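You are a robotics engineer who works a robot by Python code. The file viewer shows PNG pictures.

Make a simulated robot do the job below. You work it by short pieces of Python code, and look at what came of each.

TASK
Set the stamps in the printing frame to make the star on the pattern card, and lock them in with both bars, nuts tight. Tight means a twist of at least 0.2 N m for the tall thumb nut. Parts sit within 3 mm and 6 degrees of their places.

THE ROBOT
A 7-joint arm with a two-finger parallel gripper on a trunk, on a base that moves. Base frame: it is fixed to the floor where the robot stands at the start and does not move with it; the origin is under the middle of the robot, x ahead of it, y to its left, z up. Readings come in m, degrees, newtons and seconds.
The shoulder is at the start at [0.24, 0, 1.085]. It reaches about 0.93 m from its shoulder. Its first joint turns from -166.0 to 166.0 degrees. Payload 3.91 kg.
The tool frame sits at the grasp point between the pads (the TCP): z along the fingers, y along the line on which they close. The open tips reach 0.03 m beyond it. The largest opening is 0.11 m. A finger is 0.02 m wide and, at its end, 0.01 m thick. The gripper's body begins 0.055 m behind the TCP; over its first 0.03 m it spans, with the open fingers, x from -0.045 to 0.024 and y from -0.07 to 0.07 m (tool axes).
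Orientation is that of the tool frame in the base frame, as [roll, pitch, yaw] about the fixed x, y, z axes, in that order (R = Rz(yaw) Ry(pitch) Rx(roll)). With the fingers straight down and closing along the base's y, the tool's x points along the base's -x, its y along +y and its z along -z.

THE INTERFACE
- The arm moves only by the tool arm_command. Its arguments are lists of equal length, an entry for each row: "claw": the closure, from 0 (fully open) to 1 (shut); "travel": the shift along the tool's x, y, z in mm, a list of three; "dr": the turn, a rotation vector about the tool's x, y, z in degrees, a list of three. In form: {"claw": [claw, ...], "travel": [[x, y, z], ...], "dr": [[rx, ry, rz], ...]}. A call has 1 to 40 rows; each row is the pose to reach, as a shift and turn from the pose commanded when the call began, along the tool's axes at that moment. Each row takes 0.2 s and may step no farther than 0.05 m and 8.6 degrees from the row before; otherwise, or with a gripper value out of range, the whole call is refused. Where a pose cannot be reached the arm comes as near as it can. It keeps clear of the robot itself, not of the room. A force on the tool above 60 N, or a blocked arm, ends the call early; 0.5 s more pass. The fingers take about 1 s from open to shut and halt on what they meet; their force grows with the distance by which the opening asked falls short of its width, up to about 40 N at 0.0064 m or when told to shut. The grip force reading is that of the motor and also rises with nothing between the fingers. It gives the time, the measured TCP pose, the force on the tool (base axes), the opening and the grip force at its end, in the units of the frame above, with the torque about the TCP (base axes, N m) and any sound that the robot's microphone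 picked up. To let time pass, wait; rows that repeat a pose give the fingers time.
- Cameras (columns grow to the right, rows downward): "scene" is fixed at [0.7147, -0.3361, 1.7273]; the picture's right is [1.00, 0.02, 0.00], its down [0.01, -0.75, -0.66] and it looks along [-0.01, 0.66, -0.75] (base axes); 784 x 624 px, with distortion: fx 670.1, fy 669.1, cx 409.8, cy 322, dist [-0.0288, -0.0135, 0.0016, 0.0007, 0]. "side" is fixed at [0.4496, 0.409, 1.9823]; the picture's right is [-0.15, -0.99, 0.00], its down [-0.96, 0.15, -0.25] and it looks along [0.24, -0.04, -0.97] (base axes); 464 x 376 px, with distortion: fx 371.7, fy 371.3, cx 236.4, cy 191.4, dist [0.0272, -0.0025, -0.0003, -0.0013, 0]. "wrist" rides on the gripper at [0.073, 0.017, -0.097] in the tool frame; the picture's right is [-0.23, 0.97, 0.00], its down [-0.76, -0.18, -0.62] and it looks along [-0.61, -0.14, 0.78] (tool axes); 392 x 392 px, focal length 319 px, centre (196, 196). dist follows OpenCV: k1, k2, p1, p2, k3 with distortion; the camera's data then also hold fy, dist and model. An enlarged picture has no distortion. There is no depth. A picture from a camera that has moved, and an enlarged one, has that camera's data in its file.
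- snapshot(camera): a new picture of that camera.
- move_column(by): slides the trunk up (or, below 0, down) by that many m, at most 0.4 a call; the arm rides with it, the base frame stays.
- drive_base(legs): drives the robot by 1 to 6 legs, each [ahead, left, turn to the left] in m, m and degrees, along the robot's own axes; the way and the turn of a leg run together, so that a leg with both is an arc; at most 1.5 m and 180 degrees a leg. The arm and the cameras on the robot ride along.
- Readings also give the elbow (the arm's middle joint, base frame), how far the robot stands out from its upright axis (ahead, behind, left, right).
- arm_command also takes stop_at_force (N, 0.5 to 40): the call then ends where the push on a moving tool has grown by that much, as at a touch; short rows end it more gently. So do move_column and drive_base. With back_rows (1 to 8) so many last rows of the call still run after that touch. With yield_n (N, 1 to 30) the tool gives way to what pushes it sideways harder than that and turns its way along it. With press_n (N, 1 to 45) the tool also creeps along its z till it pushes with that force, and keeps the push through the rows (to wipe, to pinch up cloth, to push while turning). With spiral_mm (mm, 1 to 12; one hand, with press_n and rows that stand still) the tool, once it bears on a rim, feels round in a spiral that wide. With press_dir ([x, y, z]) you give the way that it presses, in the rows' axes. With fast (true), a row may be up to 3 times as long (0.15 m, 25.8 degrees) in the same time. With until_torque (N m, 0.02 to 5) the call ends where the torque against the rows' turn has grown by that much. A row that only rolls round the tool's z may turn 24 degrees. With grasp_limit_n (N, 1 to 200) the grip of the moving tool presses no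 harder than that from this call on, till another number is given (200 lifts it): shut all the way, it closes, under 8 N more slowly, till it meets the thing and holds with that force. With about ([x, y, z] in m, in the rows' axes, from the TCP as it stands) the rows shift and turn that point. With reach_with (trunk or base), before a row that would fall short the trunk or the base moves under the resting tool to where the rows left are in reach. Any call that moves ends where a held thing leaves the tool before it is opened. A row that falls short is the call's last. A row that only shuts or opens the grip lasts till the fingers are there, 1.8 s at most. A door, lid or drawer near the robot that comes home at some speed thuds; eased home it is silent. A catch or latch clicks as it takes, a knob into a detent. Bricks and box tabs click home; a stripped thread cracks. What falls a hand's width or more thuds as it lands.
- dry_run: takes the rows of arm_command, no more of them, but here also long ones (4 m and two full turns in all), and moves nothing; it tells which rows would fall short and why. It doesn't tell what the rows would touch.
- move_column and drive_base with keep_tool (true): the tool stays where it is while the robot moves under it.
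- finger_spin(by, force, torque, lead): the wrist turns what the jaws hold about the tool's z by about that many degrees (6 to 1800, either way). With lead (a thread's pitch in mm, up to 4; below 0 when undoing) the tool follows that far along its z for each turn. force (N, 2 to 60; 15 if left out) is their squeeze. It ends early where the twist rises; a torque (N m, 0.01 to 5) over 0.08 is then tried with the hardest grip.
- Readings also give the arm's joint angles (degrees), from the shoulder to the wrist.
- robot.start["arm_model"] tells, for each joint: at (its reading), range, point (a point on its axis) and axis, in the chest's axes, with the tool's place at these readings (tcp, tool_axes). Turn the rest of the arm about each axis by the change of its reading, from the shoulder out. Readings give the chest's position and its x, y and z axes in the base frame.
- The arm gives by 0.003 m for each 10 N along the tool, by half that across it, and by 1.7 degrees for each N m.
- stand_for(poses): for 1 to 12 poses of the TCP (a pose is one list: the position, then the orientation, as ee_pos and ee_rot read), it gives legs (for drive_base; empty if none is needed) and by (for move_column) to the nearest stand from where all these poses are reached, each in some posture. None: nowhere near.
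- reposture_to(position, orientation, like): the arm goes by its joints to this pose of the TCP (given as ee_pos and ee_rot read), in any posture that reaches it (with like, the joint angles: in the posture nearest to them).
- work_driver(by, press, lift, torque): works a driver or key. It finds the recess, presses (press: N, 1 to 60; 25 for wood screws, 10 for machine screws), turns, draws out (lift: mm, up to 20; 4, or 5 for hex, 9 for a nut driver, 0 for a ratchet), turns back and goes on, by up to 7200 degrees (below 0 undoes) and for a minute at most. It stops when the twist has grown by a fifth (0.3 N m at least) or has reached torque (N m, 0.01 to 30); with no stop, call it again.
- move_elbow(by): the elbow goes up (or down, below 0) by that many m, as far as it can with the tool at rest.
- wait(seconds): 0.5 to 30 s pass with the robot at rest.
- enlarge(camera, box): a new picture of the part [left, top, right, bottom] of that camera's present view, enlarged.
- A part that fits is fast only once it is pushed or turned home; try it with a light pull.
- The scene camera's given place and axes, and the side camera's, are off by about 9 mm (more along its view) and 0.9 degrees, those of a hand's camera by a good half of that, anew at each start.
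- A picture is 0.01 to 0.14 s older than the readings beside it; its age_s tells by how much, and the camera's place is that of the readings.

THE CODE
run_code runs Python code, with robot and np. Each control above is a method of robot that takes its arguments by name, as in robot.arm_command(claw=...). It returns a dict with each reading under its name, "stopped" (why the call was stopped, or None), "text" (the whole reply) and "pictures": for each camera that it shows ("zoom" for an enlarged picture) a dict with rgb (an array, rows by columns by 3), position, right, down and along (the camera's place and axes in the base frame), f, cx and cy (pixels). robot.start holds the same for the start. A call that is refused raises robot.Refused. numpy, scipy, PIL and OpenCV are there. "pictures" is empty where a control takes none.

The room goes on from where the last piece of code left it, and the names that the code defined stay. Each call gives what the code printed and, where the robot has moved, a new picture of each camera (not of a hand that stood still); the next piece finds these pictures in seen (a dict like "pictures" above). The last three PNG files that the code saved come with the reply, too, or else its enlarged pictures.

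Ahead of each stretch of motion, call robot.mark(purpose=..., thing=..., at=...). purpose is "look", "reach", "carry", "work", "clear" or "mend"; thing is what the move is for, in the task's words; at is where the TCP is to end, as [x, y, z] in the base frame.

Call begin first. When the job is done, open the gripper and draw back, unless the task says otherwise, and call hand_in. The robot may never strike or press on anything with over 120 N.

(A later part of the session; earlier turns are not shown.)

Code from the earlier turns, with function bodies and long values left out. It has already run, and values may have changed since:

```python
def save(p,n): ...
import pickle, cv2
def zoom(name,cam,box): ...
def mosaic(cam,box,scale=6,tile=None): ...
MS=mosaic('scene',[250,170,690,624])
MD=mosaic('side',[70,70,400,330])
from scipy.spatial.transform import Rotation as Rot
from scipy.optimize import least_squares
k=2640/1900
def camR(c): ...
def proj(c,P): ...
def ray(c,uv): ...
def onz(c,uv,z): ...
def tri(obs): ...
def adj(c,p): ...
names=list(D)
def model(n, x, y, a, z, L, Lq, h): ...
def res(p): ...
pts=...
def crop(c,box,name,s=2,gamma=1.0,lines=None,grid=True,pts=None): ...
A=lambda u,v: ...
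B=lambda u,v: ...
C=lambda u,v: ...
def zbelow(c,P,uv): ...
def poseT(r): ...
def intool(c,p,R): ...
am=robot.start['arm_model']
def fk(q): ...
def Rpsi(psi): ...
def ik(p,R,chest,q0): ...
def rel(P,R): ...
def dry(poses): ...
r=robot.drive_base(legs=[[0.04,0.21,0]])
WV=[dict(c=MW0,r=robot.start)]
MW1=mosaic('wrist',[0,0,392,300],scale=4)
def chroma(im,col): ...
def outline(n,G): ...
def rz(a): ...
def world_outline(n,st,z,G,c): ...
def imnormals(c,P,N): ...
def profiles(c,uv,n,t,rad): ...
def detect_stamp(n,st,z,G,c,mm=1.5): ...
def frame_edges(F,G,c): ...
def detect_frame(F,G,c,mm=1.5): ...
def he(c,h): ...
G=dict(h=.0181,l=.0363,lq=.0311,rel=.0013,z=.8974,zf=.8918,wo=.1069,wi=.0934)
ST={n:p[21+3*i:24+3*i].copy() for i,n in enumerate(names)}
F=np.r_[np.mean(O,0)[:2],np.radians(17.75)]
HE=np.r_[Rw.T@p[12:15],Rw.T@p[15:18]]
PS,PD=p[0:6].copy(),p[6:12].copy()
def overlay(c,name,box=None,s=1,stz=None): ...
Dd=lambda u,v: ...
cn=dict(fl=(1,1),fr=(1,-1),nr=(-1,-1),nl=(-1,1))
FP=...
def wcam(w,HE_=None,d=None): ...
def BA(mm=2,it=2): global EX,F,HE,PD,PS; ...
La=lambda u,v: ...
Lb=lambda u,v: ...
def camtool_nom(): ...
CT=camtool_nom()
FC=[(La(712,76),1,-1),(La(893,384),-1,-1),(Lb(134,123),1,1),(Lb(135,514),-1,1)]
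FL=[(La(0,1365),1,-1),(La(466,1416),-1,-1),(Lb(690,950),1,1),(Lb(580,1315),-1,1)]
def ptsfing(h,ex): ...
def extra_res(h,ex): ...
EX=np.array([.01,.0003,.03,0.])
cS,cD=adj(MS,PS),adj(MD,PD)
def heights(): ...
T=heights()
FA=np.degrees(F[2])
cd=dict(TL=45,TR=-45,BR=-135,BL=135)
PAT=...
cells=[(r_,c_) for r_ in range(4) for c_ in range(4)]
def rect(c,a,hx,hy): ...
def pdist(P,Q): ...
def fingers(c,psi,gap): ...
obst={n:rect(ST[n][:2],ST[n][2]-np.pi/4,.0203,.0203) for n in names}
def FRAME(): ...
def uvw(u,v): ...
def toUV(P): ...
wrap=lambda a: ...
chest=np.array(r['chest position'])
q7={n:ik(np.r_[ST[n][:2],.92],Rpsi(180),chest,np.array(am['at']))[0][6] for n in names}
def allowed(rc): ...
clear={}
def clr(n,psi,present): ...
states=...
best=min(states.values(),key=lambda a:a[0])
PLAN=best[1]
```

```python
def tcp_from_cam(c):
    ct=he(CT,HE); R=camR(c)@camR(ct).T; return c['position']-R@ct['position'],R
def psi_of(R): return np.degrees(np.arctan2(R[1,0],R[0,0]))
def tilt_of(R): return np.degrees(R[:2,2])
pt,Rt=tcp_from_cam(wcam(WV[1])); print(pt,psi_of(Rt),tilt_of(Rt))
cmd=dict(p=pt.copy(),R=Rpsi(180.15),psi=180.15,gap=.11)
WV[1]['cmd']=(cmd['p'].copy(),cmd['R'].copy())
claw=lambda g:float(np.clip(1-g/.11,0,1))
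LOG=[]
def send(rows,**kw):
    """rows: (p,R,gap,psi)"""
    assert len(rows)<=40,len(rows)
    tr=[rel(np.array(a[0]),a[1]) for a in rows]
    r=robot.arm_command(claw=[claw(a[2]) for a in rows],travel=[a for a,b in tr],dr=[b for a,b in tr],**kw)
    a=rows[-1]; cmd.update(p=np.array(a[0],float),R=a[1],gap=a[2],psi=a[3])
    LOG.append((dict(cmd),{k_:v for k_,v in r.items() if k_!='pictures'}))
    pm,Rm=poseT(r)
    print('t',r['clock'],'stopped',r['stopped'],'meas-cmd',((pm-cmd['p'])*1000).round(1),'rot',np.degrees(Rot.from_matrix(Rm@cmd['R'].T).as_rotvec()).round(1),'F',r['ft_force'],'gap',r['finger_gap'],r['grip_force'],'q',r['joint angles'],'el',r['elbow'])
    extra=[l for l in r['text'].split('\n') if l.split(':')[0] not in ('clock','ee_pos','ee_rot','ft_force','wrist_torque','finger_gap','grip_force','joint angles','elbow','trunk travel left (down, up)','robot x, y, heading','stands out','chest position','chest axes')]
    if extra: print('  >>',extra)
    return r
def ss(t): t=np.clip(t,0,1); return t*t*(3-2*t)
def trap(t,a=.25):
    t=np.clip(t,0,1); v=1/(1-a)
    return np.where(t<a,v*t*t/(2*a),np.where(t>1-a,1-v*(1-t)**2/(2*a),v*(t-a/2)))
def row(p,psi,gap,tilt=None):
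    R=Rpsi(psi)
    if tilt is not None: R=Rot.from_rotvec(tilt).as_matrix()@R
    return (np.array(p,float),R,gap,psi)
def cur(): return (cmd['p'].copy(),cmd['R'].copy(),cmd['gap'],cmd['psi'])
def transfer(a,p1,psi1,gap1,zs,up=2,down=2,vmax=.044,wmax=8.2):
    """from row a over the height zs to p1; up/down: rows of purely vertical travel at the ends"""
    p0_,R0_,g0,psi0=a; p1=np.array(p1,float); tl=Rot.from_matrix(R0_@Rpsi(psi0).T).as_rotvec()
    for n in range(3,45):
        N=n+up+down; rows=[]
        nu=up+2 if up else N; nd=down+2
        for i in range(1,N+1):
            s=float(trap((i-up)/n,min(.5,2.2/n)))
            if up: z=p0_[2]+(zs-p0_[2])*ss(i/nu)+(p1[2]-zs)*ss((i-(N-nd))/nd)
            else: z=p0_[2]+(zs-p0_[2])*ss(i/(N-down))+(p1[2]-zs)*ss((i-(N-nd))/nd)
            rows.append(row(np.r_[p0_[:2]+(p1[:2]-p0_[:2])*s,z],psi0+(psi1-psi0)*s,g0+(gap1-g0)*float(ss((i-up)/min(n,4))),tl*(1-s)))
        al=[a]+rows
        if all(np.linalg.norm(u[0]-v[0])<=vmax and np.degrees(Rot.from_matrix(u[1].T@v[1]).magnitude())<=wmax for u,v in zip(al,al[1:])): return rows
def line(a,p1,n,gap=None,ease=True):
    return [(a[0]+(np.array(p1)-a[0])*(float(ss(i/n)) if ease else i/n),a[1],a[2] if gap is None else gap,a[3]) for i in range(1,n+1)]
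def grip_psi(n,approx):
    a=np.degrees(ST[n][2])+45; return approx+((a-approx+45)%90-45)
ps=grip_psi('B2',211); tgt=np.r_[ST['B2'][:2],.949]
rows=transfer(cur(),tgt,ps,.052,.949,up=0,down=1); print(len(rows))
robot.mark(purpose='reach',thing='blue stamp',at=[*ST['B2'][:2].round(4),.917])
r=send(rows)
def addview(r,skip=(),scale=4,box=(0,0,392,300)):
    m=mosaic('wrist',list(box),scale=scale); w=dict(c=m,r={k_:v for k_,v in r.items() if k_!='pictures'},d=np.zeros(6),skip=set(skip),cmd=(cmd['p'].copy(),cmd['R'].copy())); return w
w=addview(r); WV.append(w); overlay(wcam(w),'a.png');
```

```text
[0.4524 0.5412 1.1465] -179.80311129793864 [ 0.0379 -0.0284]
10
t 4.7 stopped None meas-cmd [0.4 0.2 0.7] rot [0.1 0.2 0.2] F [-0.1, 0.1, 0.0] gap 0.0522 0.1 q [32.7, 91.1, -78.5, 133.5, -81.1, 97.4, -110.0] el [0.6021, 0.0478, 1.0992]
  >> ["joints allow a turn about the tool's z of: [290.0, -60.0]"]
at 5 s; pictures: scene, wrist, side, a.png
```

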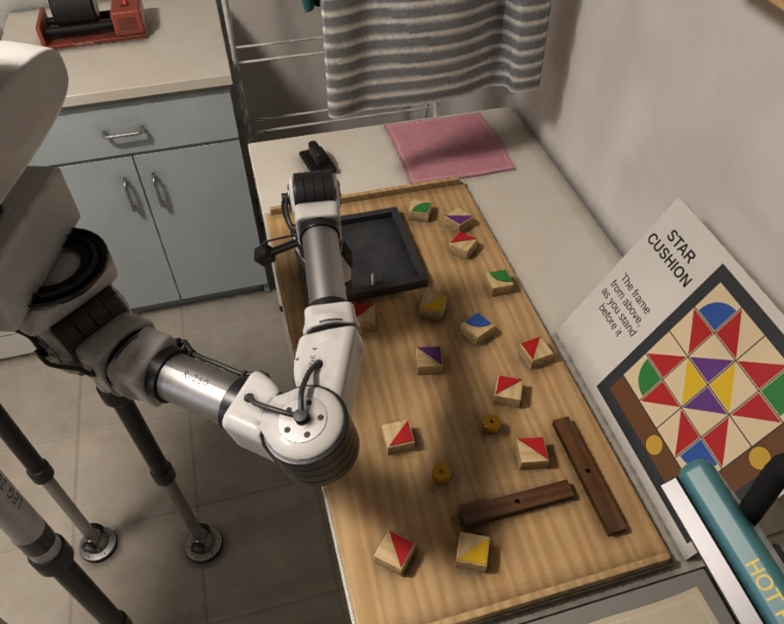

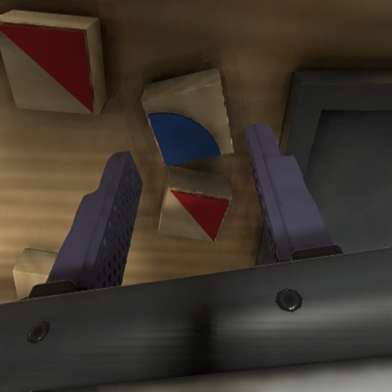

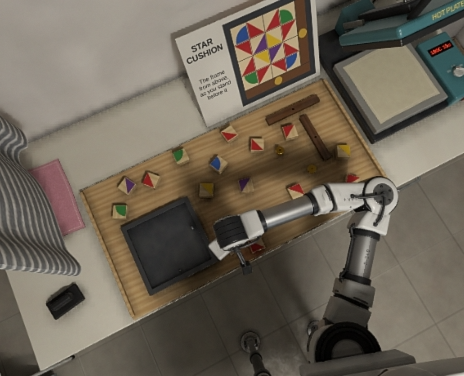

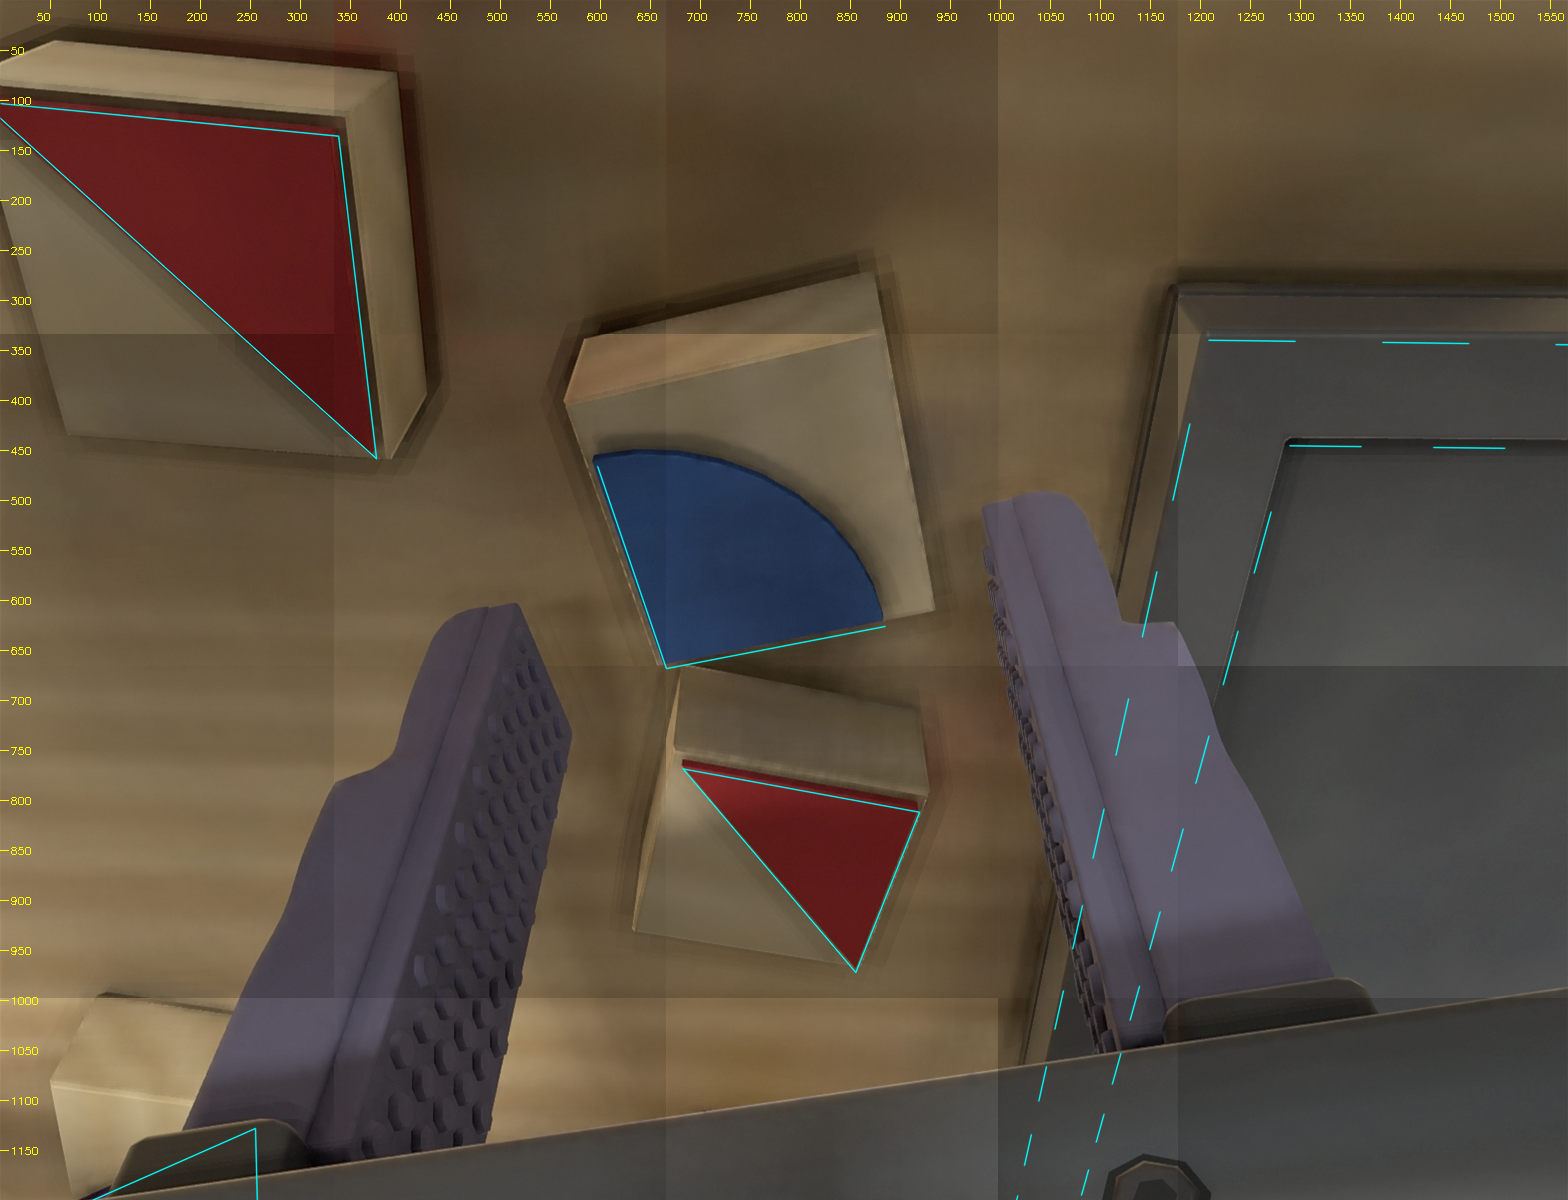

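```python
FP[2]=[('wo','nr',(1204,332)),('wi','nr',(1286,437))]
s=BA(2,1); s=BA(1,1)
def report(w):
    pt,Rt=tcp_from_cam(wcam(w)); print('true-cmd mm',((pt-w['cmd'][0])*1000).round(2),'rot',np.degrees(Rot.from_matrix(Rt@w['cmd'][1].T).as_rotvec()).round(2),'true-ee',((pt-np.array(w['r']['ee_pos']))*1000).round(1))
for w in WV[1:]: report(w)
c=wcam(WV[2]); zt=G['z']-G['rel']
Q=onz(c,[(564,401),(885,331),(935,611),(659,664)],zt-.0003); print(np.linalg.norm(Q-np.roll(Q,1,0),axis=1),Q.mean(0),ST['B2'])
print(zbelow(c,Q[0],(584,338)),zbelow(c,Q[1],(875,271)))
Q=onz(c,[(347,116),(391,459),(67,435)],zt-.0003); print(np.linalg.norm(Q-np.roll(Q,1,0),axis=1)); print(zbelow(c,Q[0],(398,72)),zbelow(c,Q[1],(427,392)))
print('frame',zbelow(c,onz(c,(1204,332),G['zf']),(1172,284)))
crop(c,[540,240,1340,700],'a.png',2,.6);
```

```text
rms 0.367 HE [ 0.0008 -0.004  -0.0018 -0.0087  0.0029 -0.0021] F [0.592  0.5841] 17.977377756640195 {'h': 18.51, 'l': 37.03, 'lq': 31.33, 'rel': 1.18, 'z': 894.95, 'zf': 887.76, 'wo': 108.04, 'wi': 94.42} EX [ 0.0097  0.0001  0.03   -0.0006]
PS [-0.0006 -0.0091  0.0045  0.0068 -0.0144  0.018 ] PD [-0.0021  0.0023 -0.0009 -0.0039  0.0018 -0.0013]
[[-0.78  0.61  0.23 -0.04 -0.01  0.01]
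 [ 0.42 -0.84 -0.33 -0.02  0.03  0.11]
 [ 0.4   0.33  0.04  0.09 -0.02 -0.11]]
rms 0.37 HE [ 0.0008 -0.004  -0.0018 -0.0088  0.0029 -0.0021] F [0.5921 0.5841] 17.97771389419256 {'h': 18.52, 'l': 37.04, 'lq': 31.34, 'rel': 1.18, 'z': 894.96, 'zf': 887.77, 'wo': 108.05, 'wi': 94.42} EX [ 0.0097  0.0001  0.03   -0.0005]
PS [-0.0006 -0.0092  0.0046  0.0068 -0.0144  0.018 ] PD [-0.0021  0.0024 -0.0008 -0.004   0.0018 -0.0013]
[[-0.78  0.62  0.23 -0.05 -0.01  0.01]
 [ 0.41 -0.84 -0.33 -0.02  0.03  0.11]
 [ 0.4   0.31  0.04  0.09 -0.02 -0.1 ]]
true-cmd mm [-0.32 -0.22 -0.03] rot [-0.05 -0.01  0.1 ] true-ee [ 0.   0.3 -1.3]
true-cmd mm [ 0.99  0.64 -0.01] rot [0.14 0.17 0.18] true-ee [ 0.6  0.5 -0.7]
[0.0397 0.0399 0.0395 0.0394] [0.5604 0.4027 0.8935] [ 0.5607  0.4028 -0.2349]
(np.float64(0.8719641715668993), array([0.4, 0.1])) (np.float64(0.8711679991079028), array([-1.2,  0.2]))
[0.0557 0.0393 0.0398]
(np.float64(0.8696409622445864), array([0.2, 0.2])) (np.float64(0.8718932293390778), array([0.2, 0.1]))
frame (np.float64(0.8702308999783008), array([-2.1,  1.6]))
at 5 s; pictures: a.png
```

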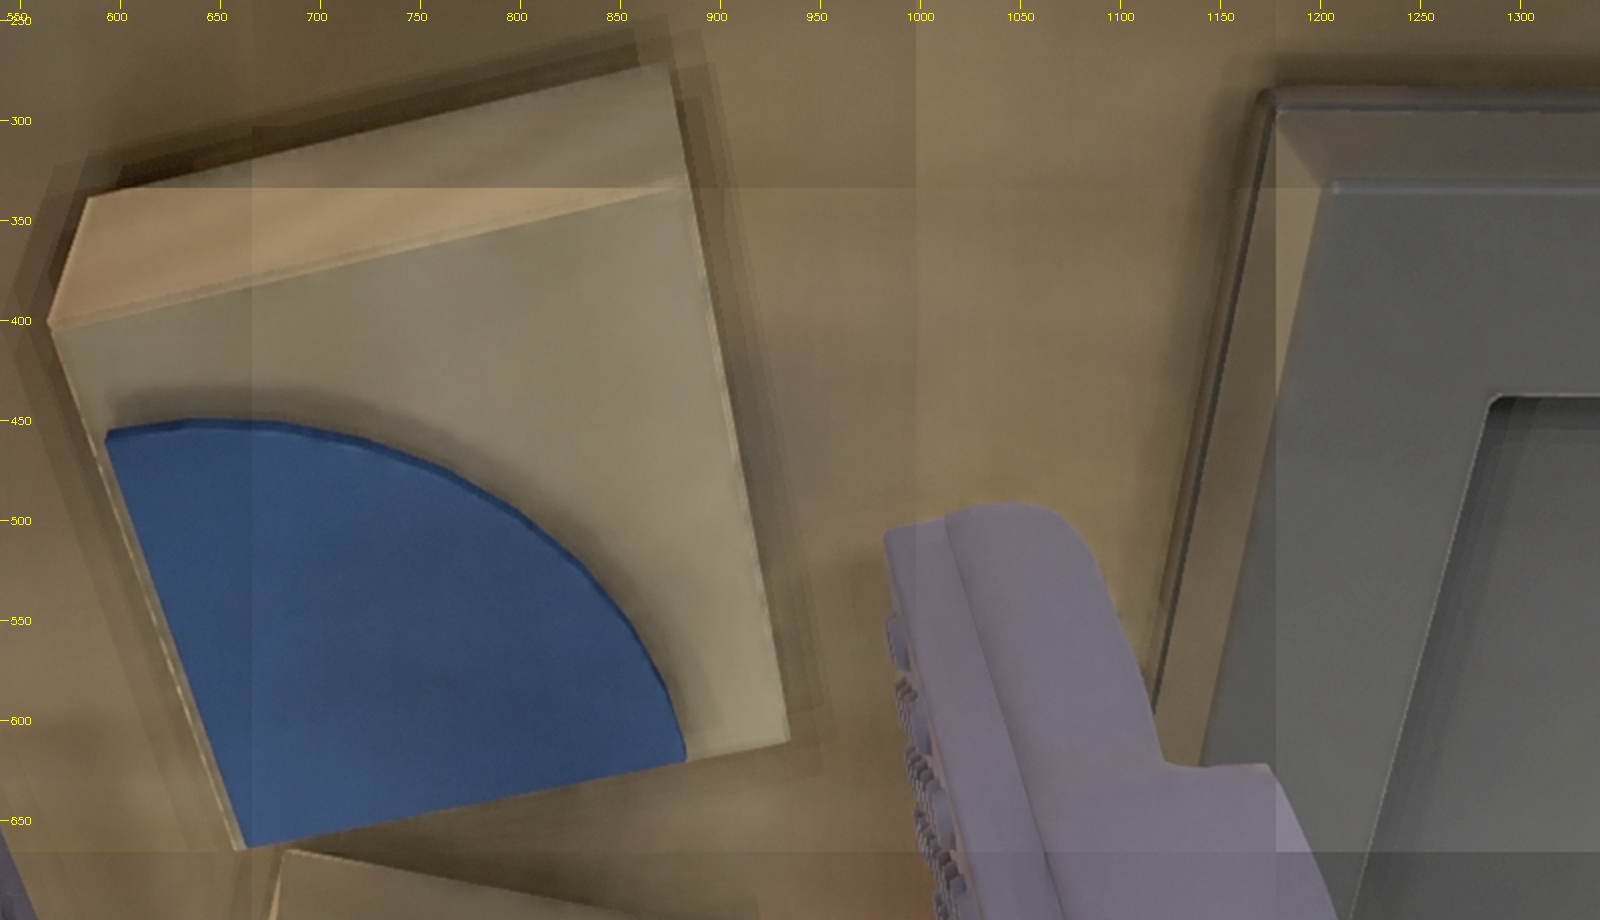

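```python
OFF=np.array([.0009,.0006,0]); DPSI=.18   # true minus commanded
ZP,ZQ,ZS=.916,.921,.965; GG=.0365
PITCH=40.25
def cellxy(rc,du=0,dv=0): return uvw(20.4+PITCH*rc[1]+du,20.4+PITCH*rc[0]+dv)
FA=np.degrees(F[2])
def near(psi,base): return psi+((base-psi+45)%90-45)
a=cur(); P=np.r_[ST['B2'][:2],ZP]-OFF
rows=line((a[0],Rpsi(ps-DPSI),.052,ps-DPSI),P,4)
rows.append(row(P,ps-DPSI,GG))
robot.mark(purpose='reach',thing='blue stamp',at=P.round(4).tolist())
r=send(rows)
H=np.r_[cellxy((0,0),1.5,1.5),.940]-OFF
rows=transfer(cur(),H,near(108,FA)-DPSI,GG,ZS,up=2,down=1); print(len(rows))
robot.mark(purpose='carry',thing='blue stamp',at=[*cellxy((0,0)).round(4),ZQ])
if .033<r['finger_gap']<.042:
    r=send(rows)
    w=addview(r,skip={'B2'}); overlay(wcam(w),'a.png');
```

```text
t 6.5 stopped None meas-cmd [ 0.5 -0.2  0.2] rot [ 0.3  0.2 -0.1] F [-0.5, 0.7, 0.2] gap 0.0393 14.7 q [33.4, 89.1, -83.4, 134.5, -85.9, 95.2, -109.7] el [0.597, 0.043, 1.087]
  >> ["joints allow a turn about the tool's z of: [290.0, -60.0]"]
18
t 10.5 stopped None meas-cmd [-1.  -1.  -2.3] rot [ 0.1  0.  -0.1] F [-0.7, 1.4, -0.8] gap 0.0392 14.0 q [-10.6, 98.9, -91.2, 82.2, -81.0, 90.0, -14.9] el [0.6224, 0.311, 1.1373]
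  >> ["joints allow a turn about the tool's z of: [190.0, -150.0]"]
at 11 s; pictures: scene, wrist, side, a.png
```

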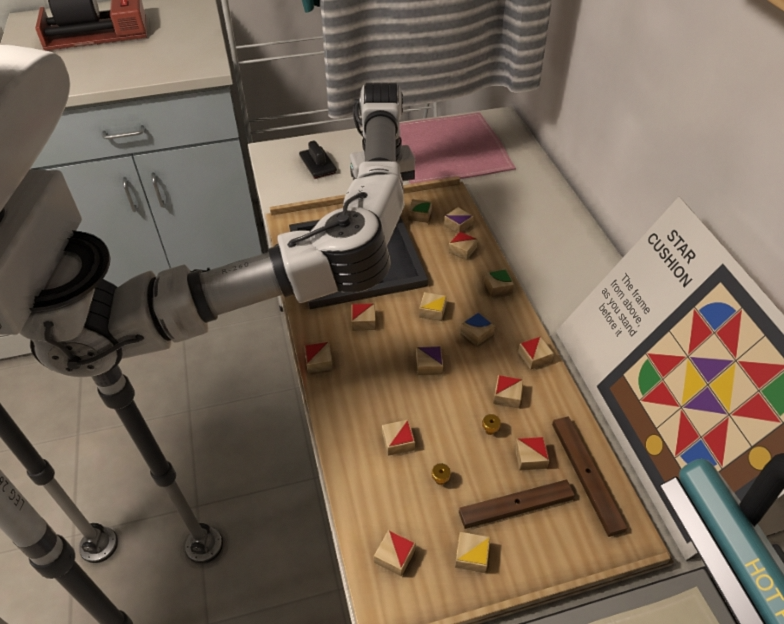

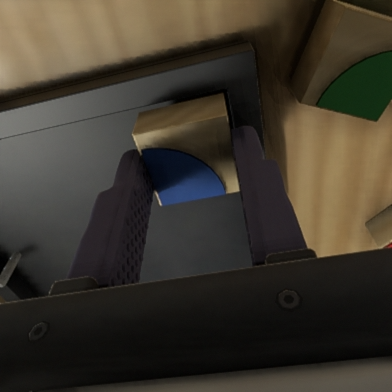

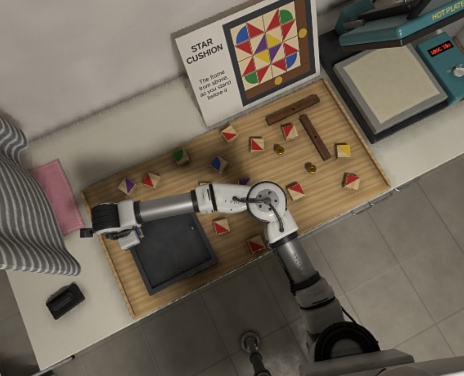

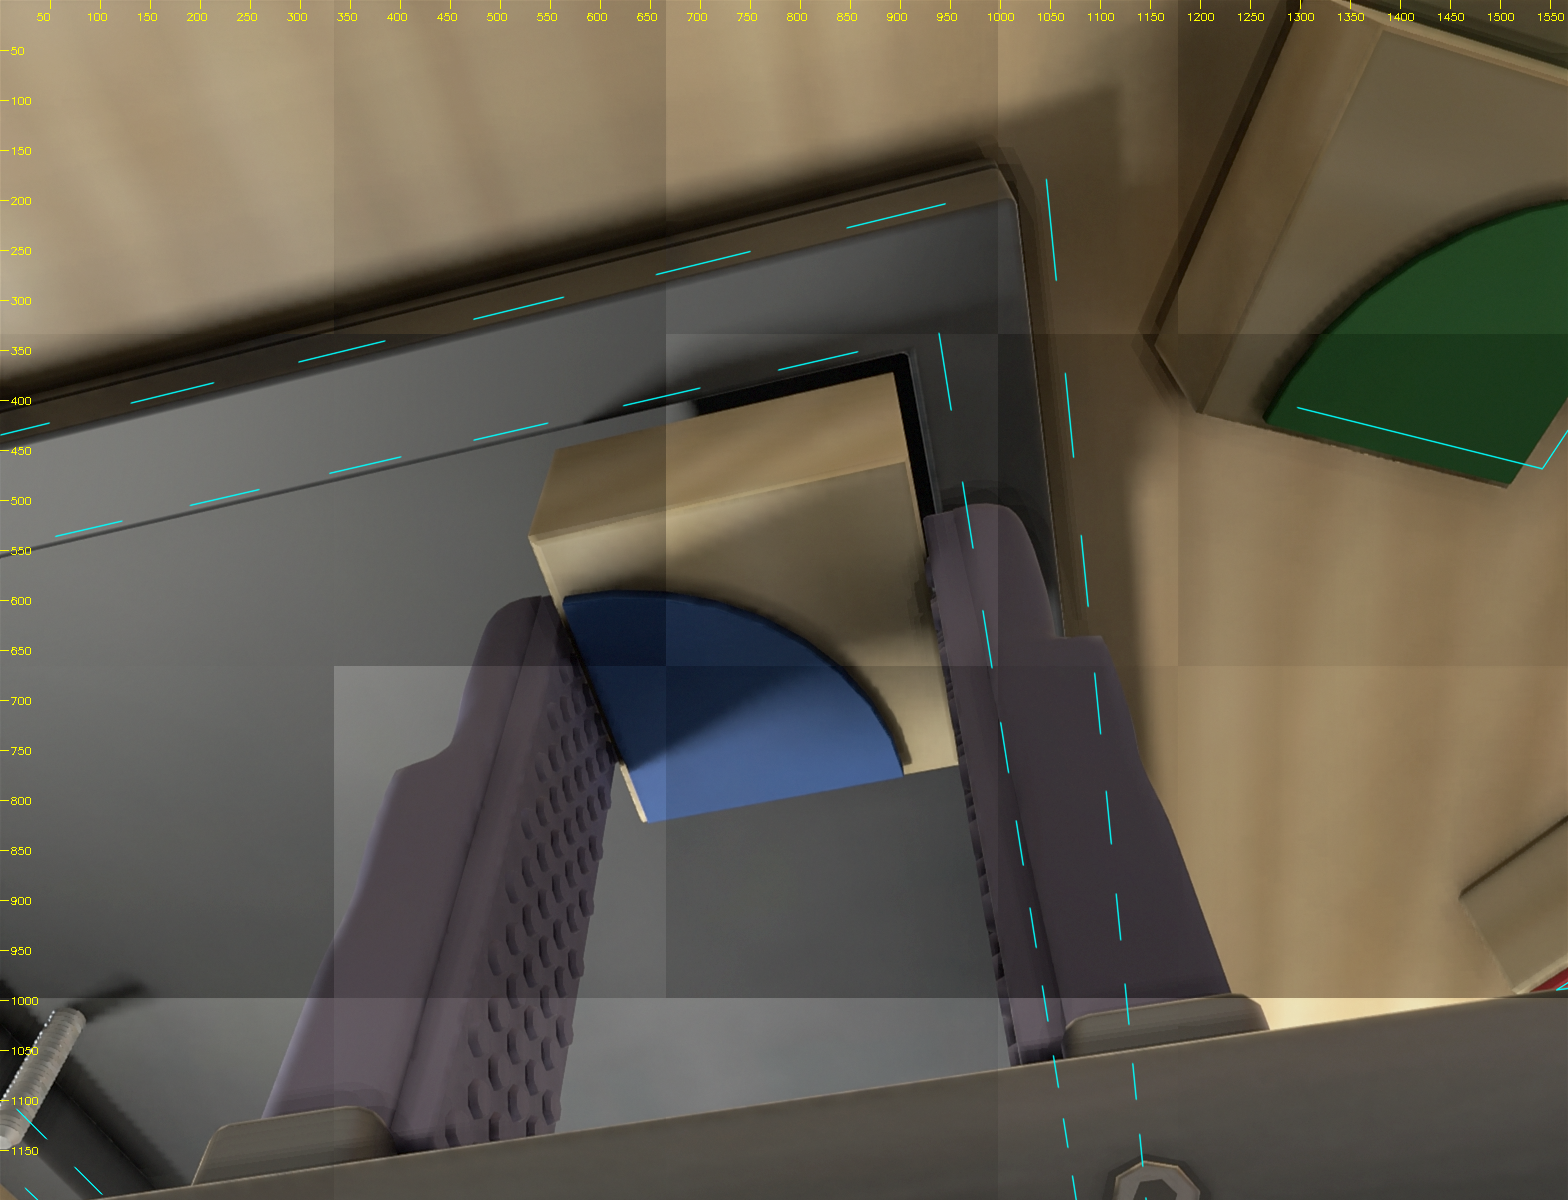

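```python
FP[3]=[('wo','fl',(1016,201)),('wi','fl',(910,351))]
def fcorner(a,b): return np.r_[rz(F[2])@cn[b]*G[a]+F[:2],G['zf']]
def initview(w,P,uv):
    s=least_squares(lambda d:np.r_[(proj(wcam(w,None,d),P)-uv).ravel()/2,d[:3]/.002,d[3:]/.002],w['d']); w['d']=s.x; print(s.x,s.fun.round(1))
R_=rz(ST['G1'][2]-np.pi/4)
initview(w,np.array([fcorner('wo','fl'),fcorner('wi','fl'),np.r_[R_@[G['h'],G['h']]+ST['G1'][:2],G['z']]]),np.array([(1016,201),(910,351),(1509,486)]))
WV.append(w)
s=BA(2,1); s=BA(1,1)
for w_ in WV[1:]: report(w_)
def inhand(w,n,a0,z0=.0208):
    """stamp pose in a frame that rides with the tool (x = tool x, y = -tool y, z up)"""
    ct=he(dict(CT,f=w['c']['f'],cx=w['c']['cx'],cy=w['c']['cy'],rgb=w['c']['rgb']),HE); Rf=np.diag([1,-1,-1.])
    c=dict(ct); c.update({k_:Rf@ct[k_] for k_ in ('position','right','down','along')})
    x=np.array([0,0,np.radians(a0),-z0,0,0])
    def cam(x): return adj(c,np.r_[Rot.from_rotvec([x[4],x[5],0]).apply(c['position'])-c['position'],x[4],x[5],0])
    for mm in (2.5,1,1):
        d=detect_stamp(n,x[:3],x[3],G,cam(x),mm)
        if d is None: return None
        idx,Q,nn=d
        def f(y):
            cc=cam(y); P=world_outline(n,y[:3],y[3],G,cc)[0]; e=((proj(cc,P[idx])-Q)*nn).sum(1)
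            return np.r_[e/(1+(e/1.5)**2)**.25,y[1]/.0003,y[4]/.002,y[5]/.004,(y[3]+z0)/.001]
        s=least_squares(f,x,x_scale='jac'); x=s.x
    print('inhand n',len(idx),'xy',(x[:2]*1000).round(2),'dA',round(wrap(np.degrees(x[2])-a0),2),'relief below TCP',round(-x[3]*1000,2),'tilt',np.degrees(x[4:]).round(2),'rms',np.sqrt(np.mean(s.fun**2)).round(2)); return x
ih=inhand(w,'B2',135)
overlay(wcam(w),'a.png');
```

```text
[ 0.0027  0.0024  0.      0.0003 -0.0004  0.0005] [-0.4 -0.2  0.5  0.3  0.1 -0.1  1.4  1.2  0.   0.1 -0.2  0.2]
rms 0.379 HE [ 0.0008 -0.0038 -0.0029 -0.0084  0.0034 -0.0024] F [0.5903 0.5835] 17.998306861079886 {'h': 18.45, 'l': 36.9, 'lq': 31.25, 'rel': 1.17, 'z': 896.77, 'zf': 889.7, 'wo': 107.62, 'wi': 94.05} EX [ 0.0097  0.0005  0.03   -0.0006]
PS [-0.0019 -0.0063  0.0031  0.0069 -0.0142  0.0189] PD [-0.0029  0.0023 -0.003  -0.004   0.0021 -0.0005]
[[-0.8   0.59  0.02 -0.05 -0.    0.02]
 [ 0.16 -1.49 -0.68 -0.04  0.03  0.11]
 [-0.22  0.59  0.42  0.1  -0.01 -0.09]
 [ 0.93  0.36  0.25  0.01 -0.02 -0.01]]
rms 0.378 HE [ 0.0008 -0.0038 -0.0029 -0.0084  0.0033 -0.0024] F [0.5903 0.5835] 17.998543545531184 {'h': 18.45, 'l': 36.89, 'lq': 31.25, 'rel': 1.17, 'z': 896.79, 'zf': 889.72, 'wo': 107.61, 'wi': 94.04} EX [ 0.0097  0.0005  0.03   -0.0006]
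PS [-0.0019 -0.0062  0.0031  0.0069 -0.0142  0.019 ] PD [-0.0029  0.0023 -0.003  -0.004   0.0021 -0.0004]
[[-0.8   0.6   0.03 -0.05 -0.01  0.02]
 [ 0.15 -1.47 -0.65 -0.04  0.03  0.11]
 [-0.23  0.6   0.44  0.1  -0.01 -0.09]
 [ 0.94  0.33  0.18  0.01 -0.02 -0.01]]
true-cmd mm [-0.58 -0.88 -0.35] rot [-0.07 -0.01  0.1 ] true-ee [-0.2 -0.4 -1.6]
true-cmd mm [0.32 0.96 0.37] rot [0.15 0.19 0.2 ] true-ee [-0.1  0.8 -0.3]
true-cmd mm [-1.76  0.16 -2.  ] rot [-0.02  0.07 -0.02] true-ee [-0.8  1.1  0.3]
inhand n 26 xy [ 1.6  -0.12] dA 0.1 relief below TCP 19.12 tilt [ 0.01 -0.19] rms 0.58
at 11 s; pictures: a.png
```

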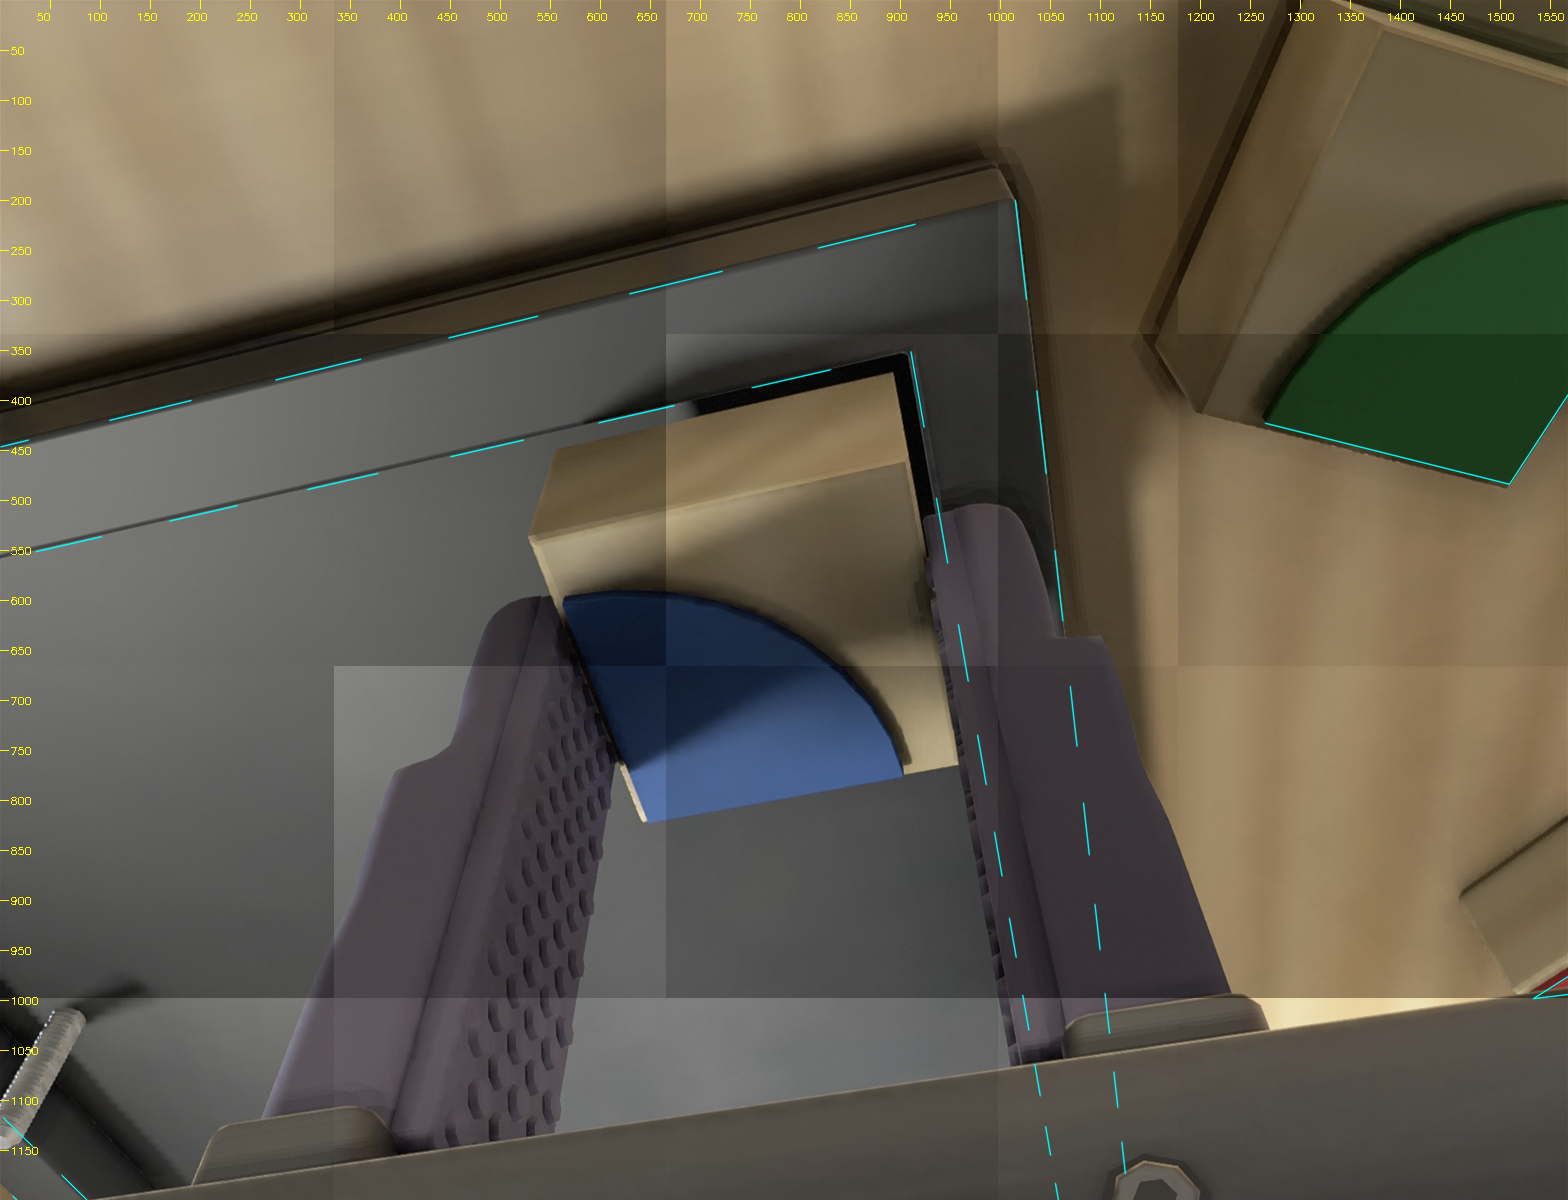

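```python
def held_world(w,ih):
    pt,Rt=tcp_from_cam(wcam(w)); Rf=np.diag([1,-1,-1.])
    top=pt+Rt@Rf@Rot.from_rotvec([-ih[4],-ih[5],0]).apply([ih[0],ih[1],ih[3]])
    a=psi_of(Rt)+np.degrees(ih[2])
    print('held uv',toUV(top).round(2),'relief z',top[2].round(4),'angle to frame',round((a-np.degrees(F[2])-45+45)%90-45,2)); return top,(a-np.degrees(F[2]))%90-45
top,da=held_world(w,ih)
FA=np.degrees(F[2])
ZREL=lambda:G['z']+.005
d=np.r_[cellxy((0,0))-top[:2],ZREL()-top[2]]; print(d)
a=cur(); P=a[0]+d; psi=a[3]-da; a=row(a[0],psi,GG)
o,U,V=FRAME(); side=np.r_[(U+V)*.0012,0]
rows=[row(a[0]+(P+side-a[0])*np.array([1,1,s_]),psi,GG) for s_ in (.2,.6,.9)]+[row(P+side*.3+[0,0,.0005],psi,GG),row(P,psi,GG),row(P,psi,.048)]
robot.mark(purpose='carry',thing='blue stamp',at=P.round(4).tolist())
r=send(rows[:-1])
w4=addview(r,skip={'B2'}); overlay(wcam(w4),'a.png');
```

```text
held uv [19.55 22.17] relief z 0.9189 angle to frame -0.12
[ 0.0019 -0.0003 -0.0171]
t 11.7 stopped None meas-cmd [-0.5 -1.3  0.9] rot [ 0.1  0.1 -0.1] F [0.1, 0.1, -0.7] gap 0.0392 14.2 q [-10.7, 97.8, -92.2, 82.2, -81.9, 88.9, -15.1] el [0.6193, 0.313, 1.1311]
  >> ["joints allow a turn about the tool's z of: [190.0, -150.0]"]
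at 12 s; pictures: scene, wrist, side, a.png
```

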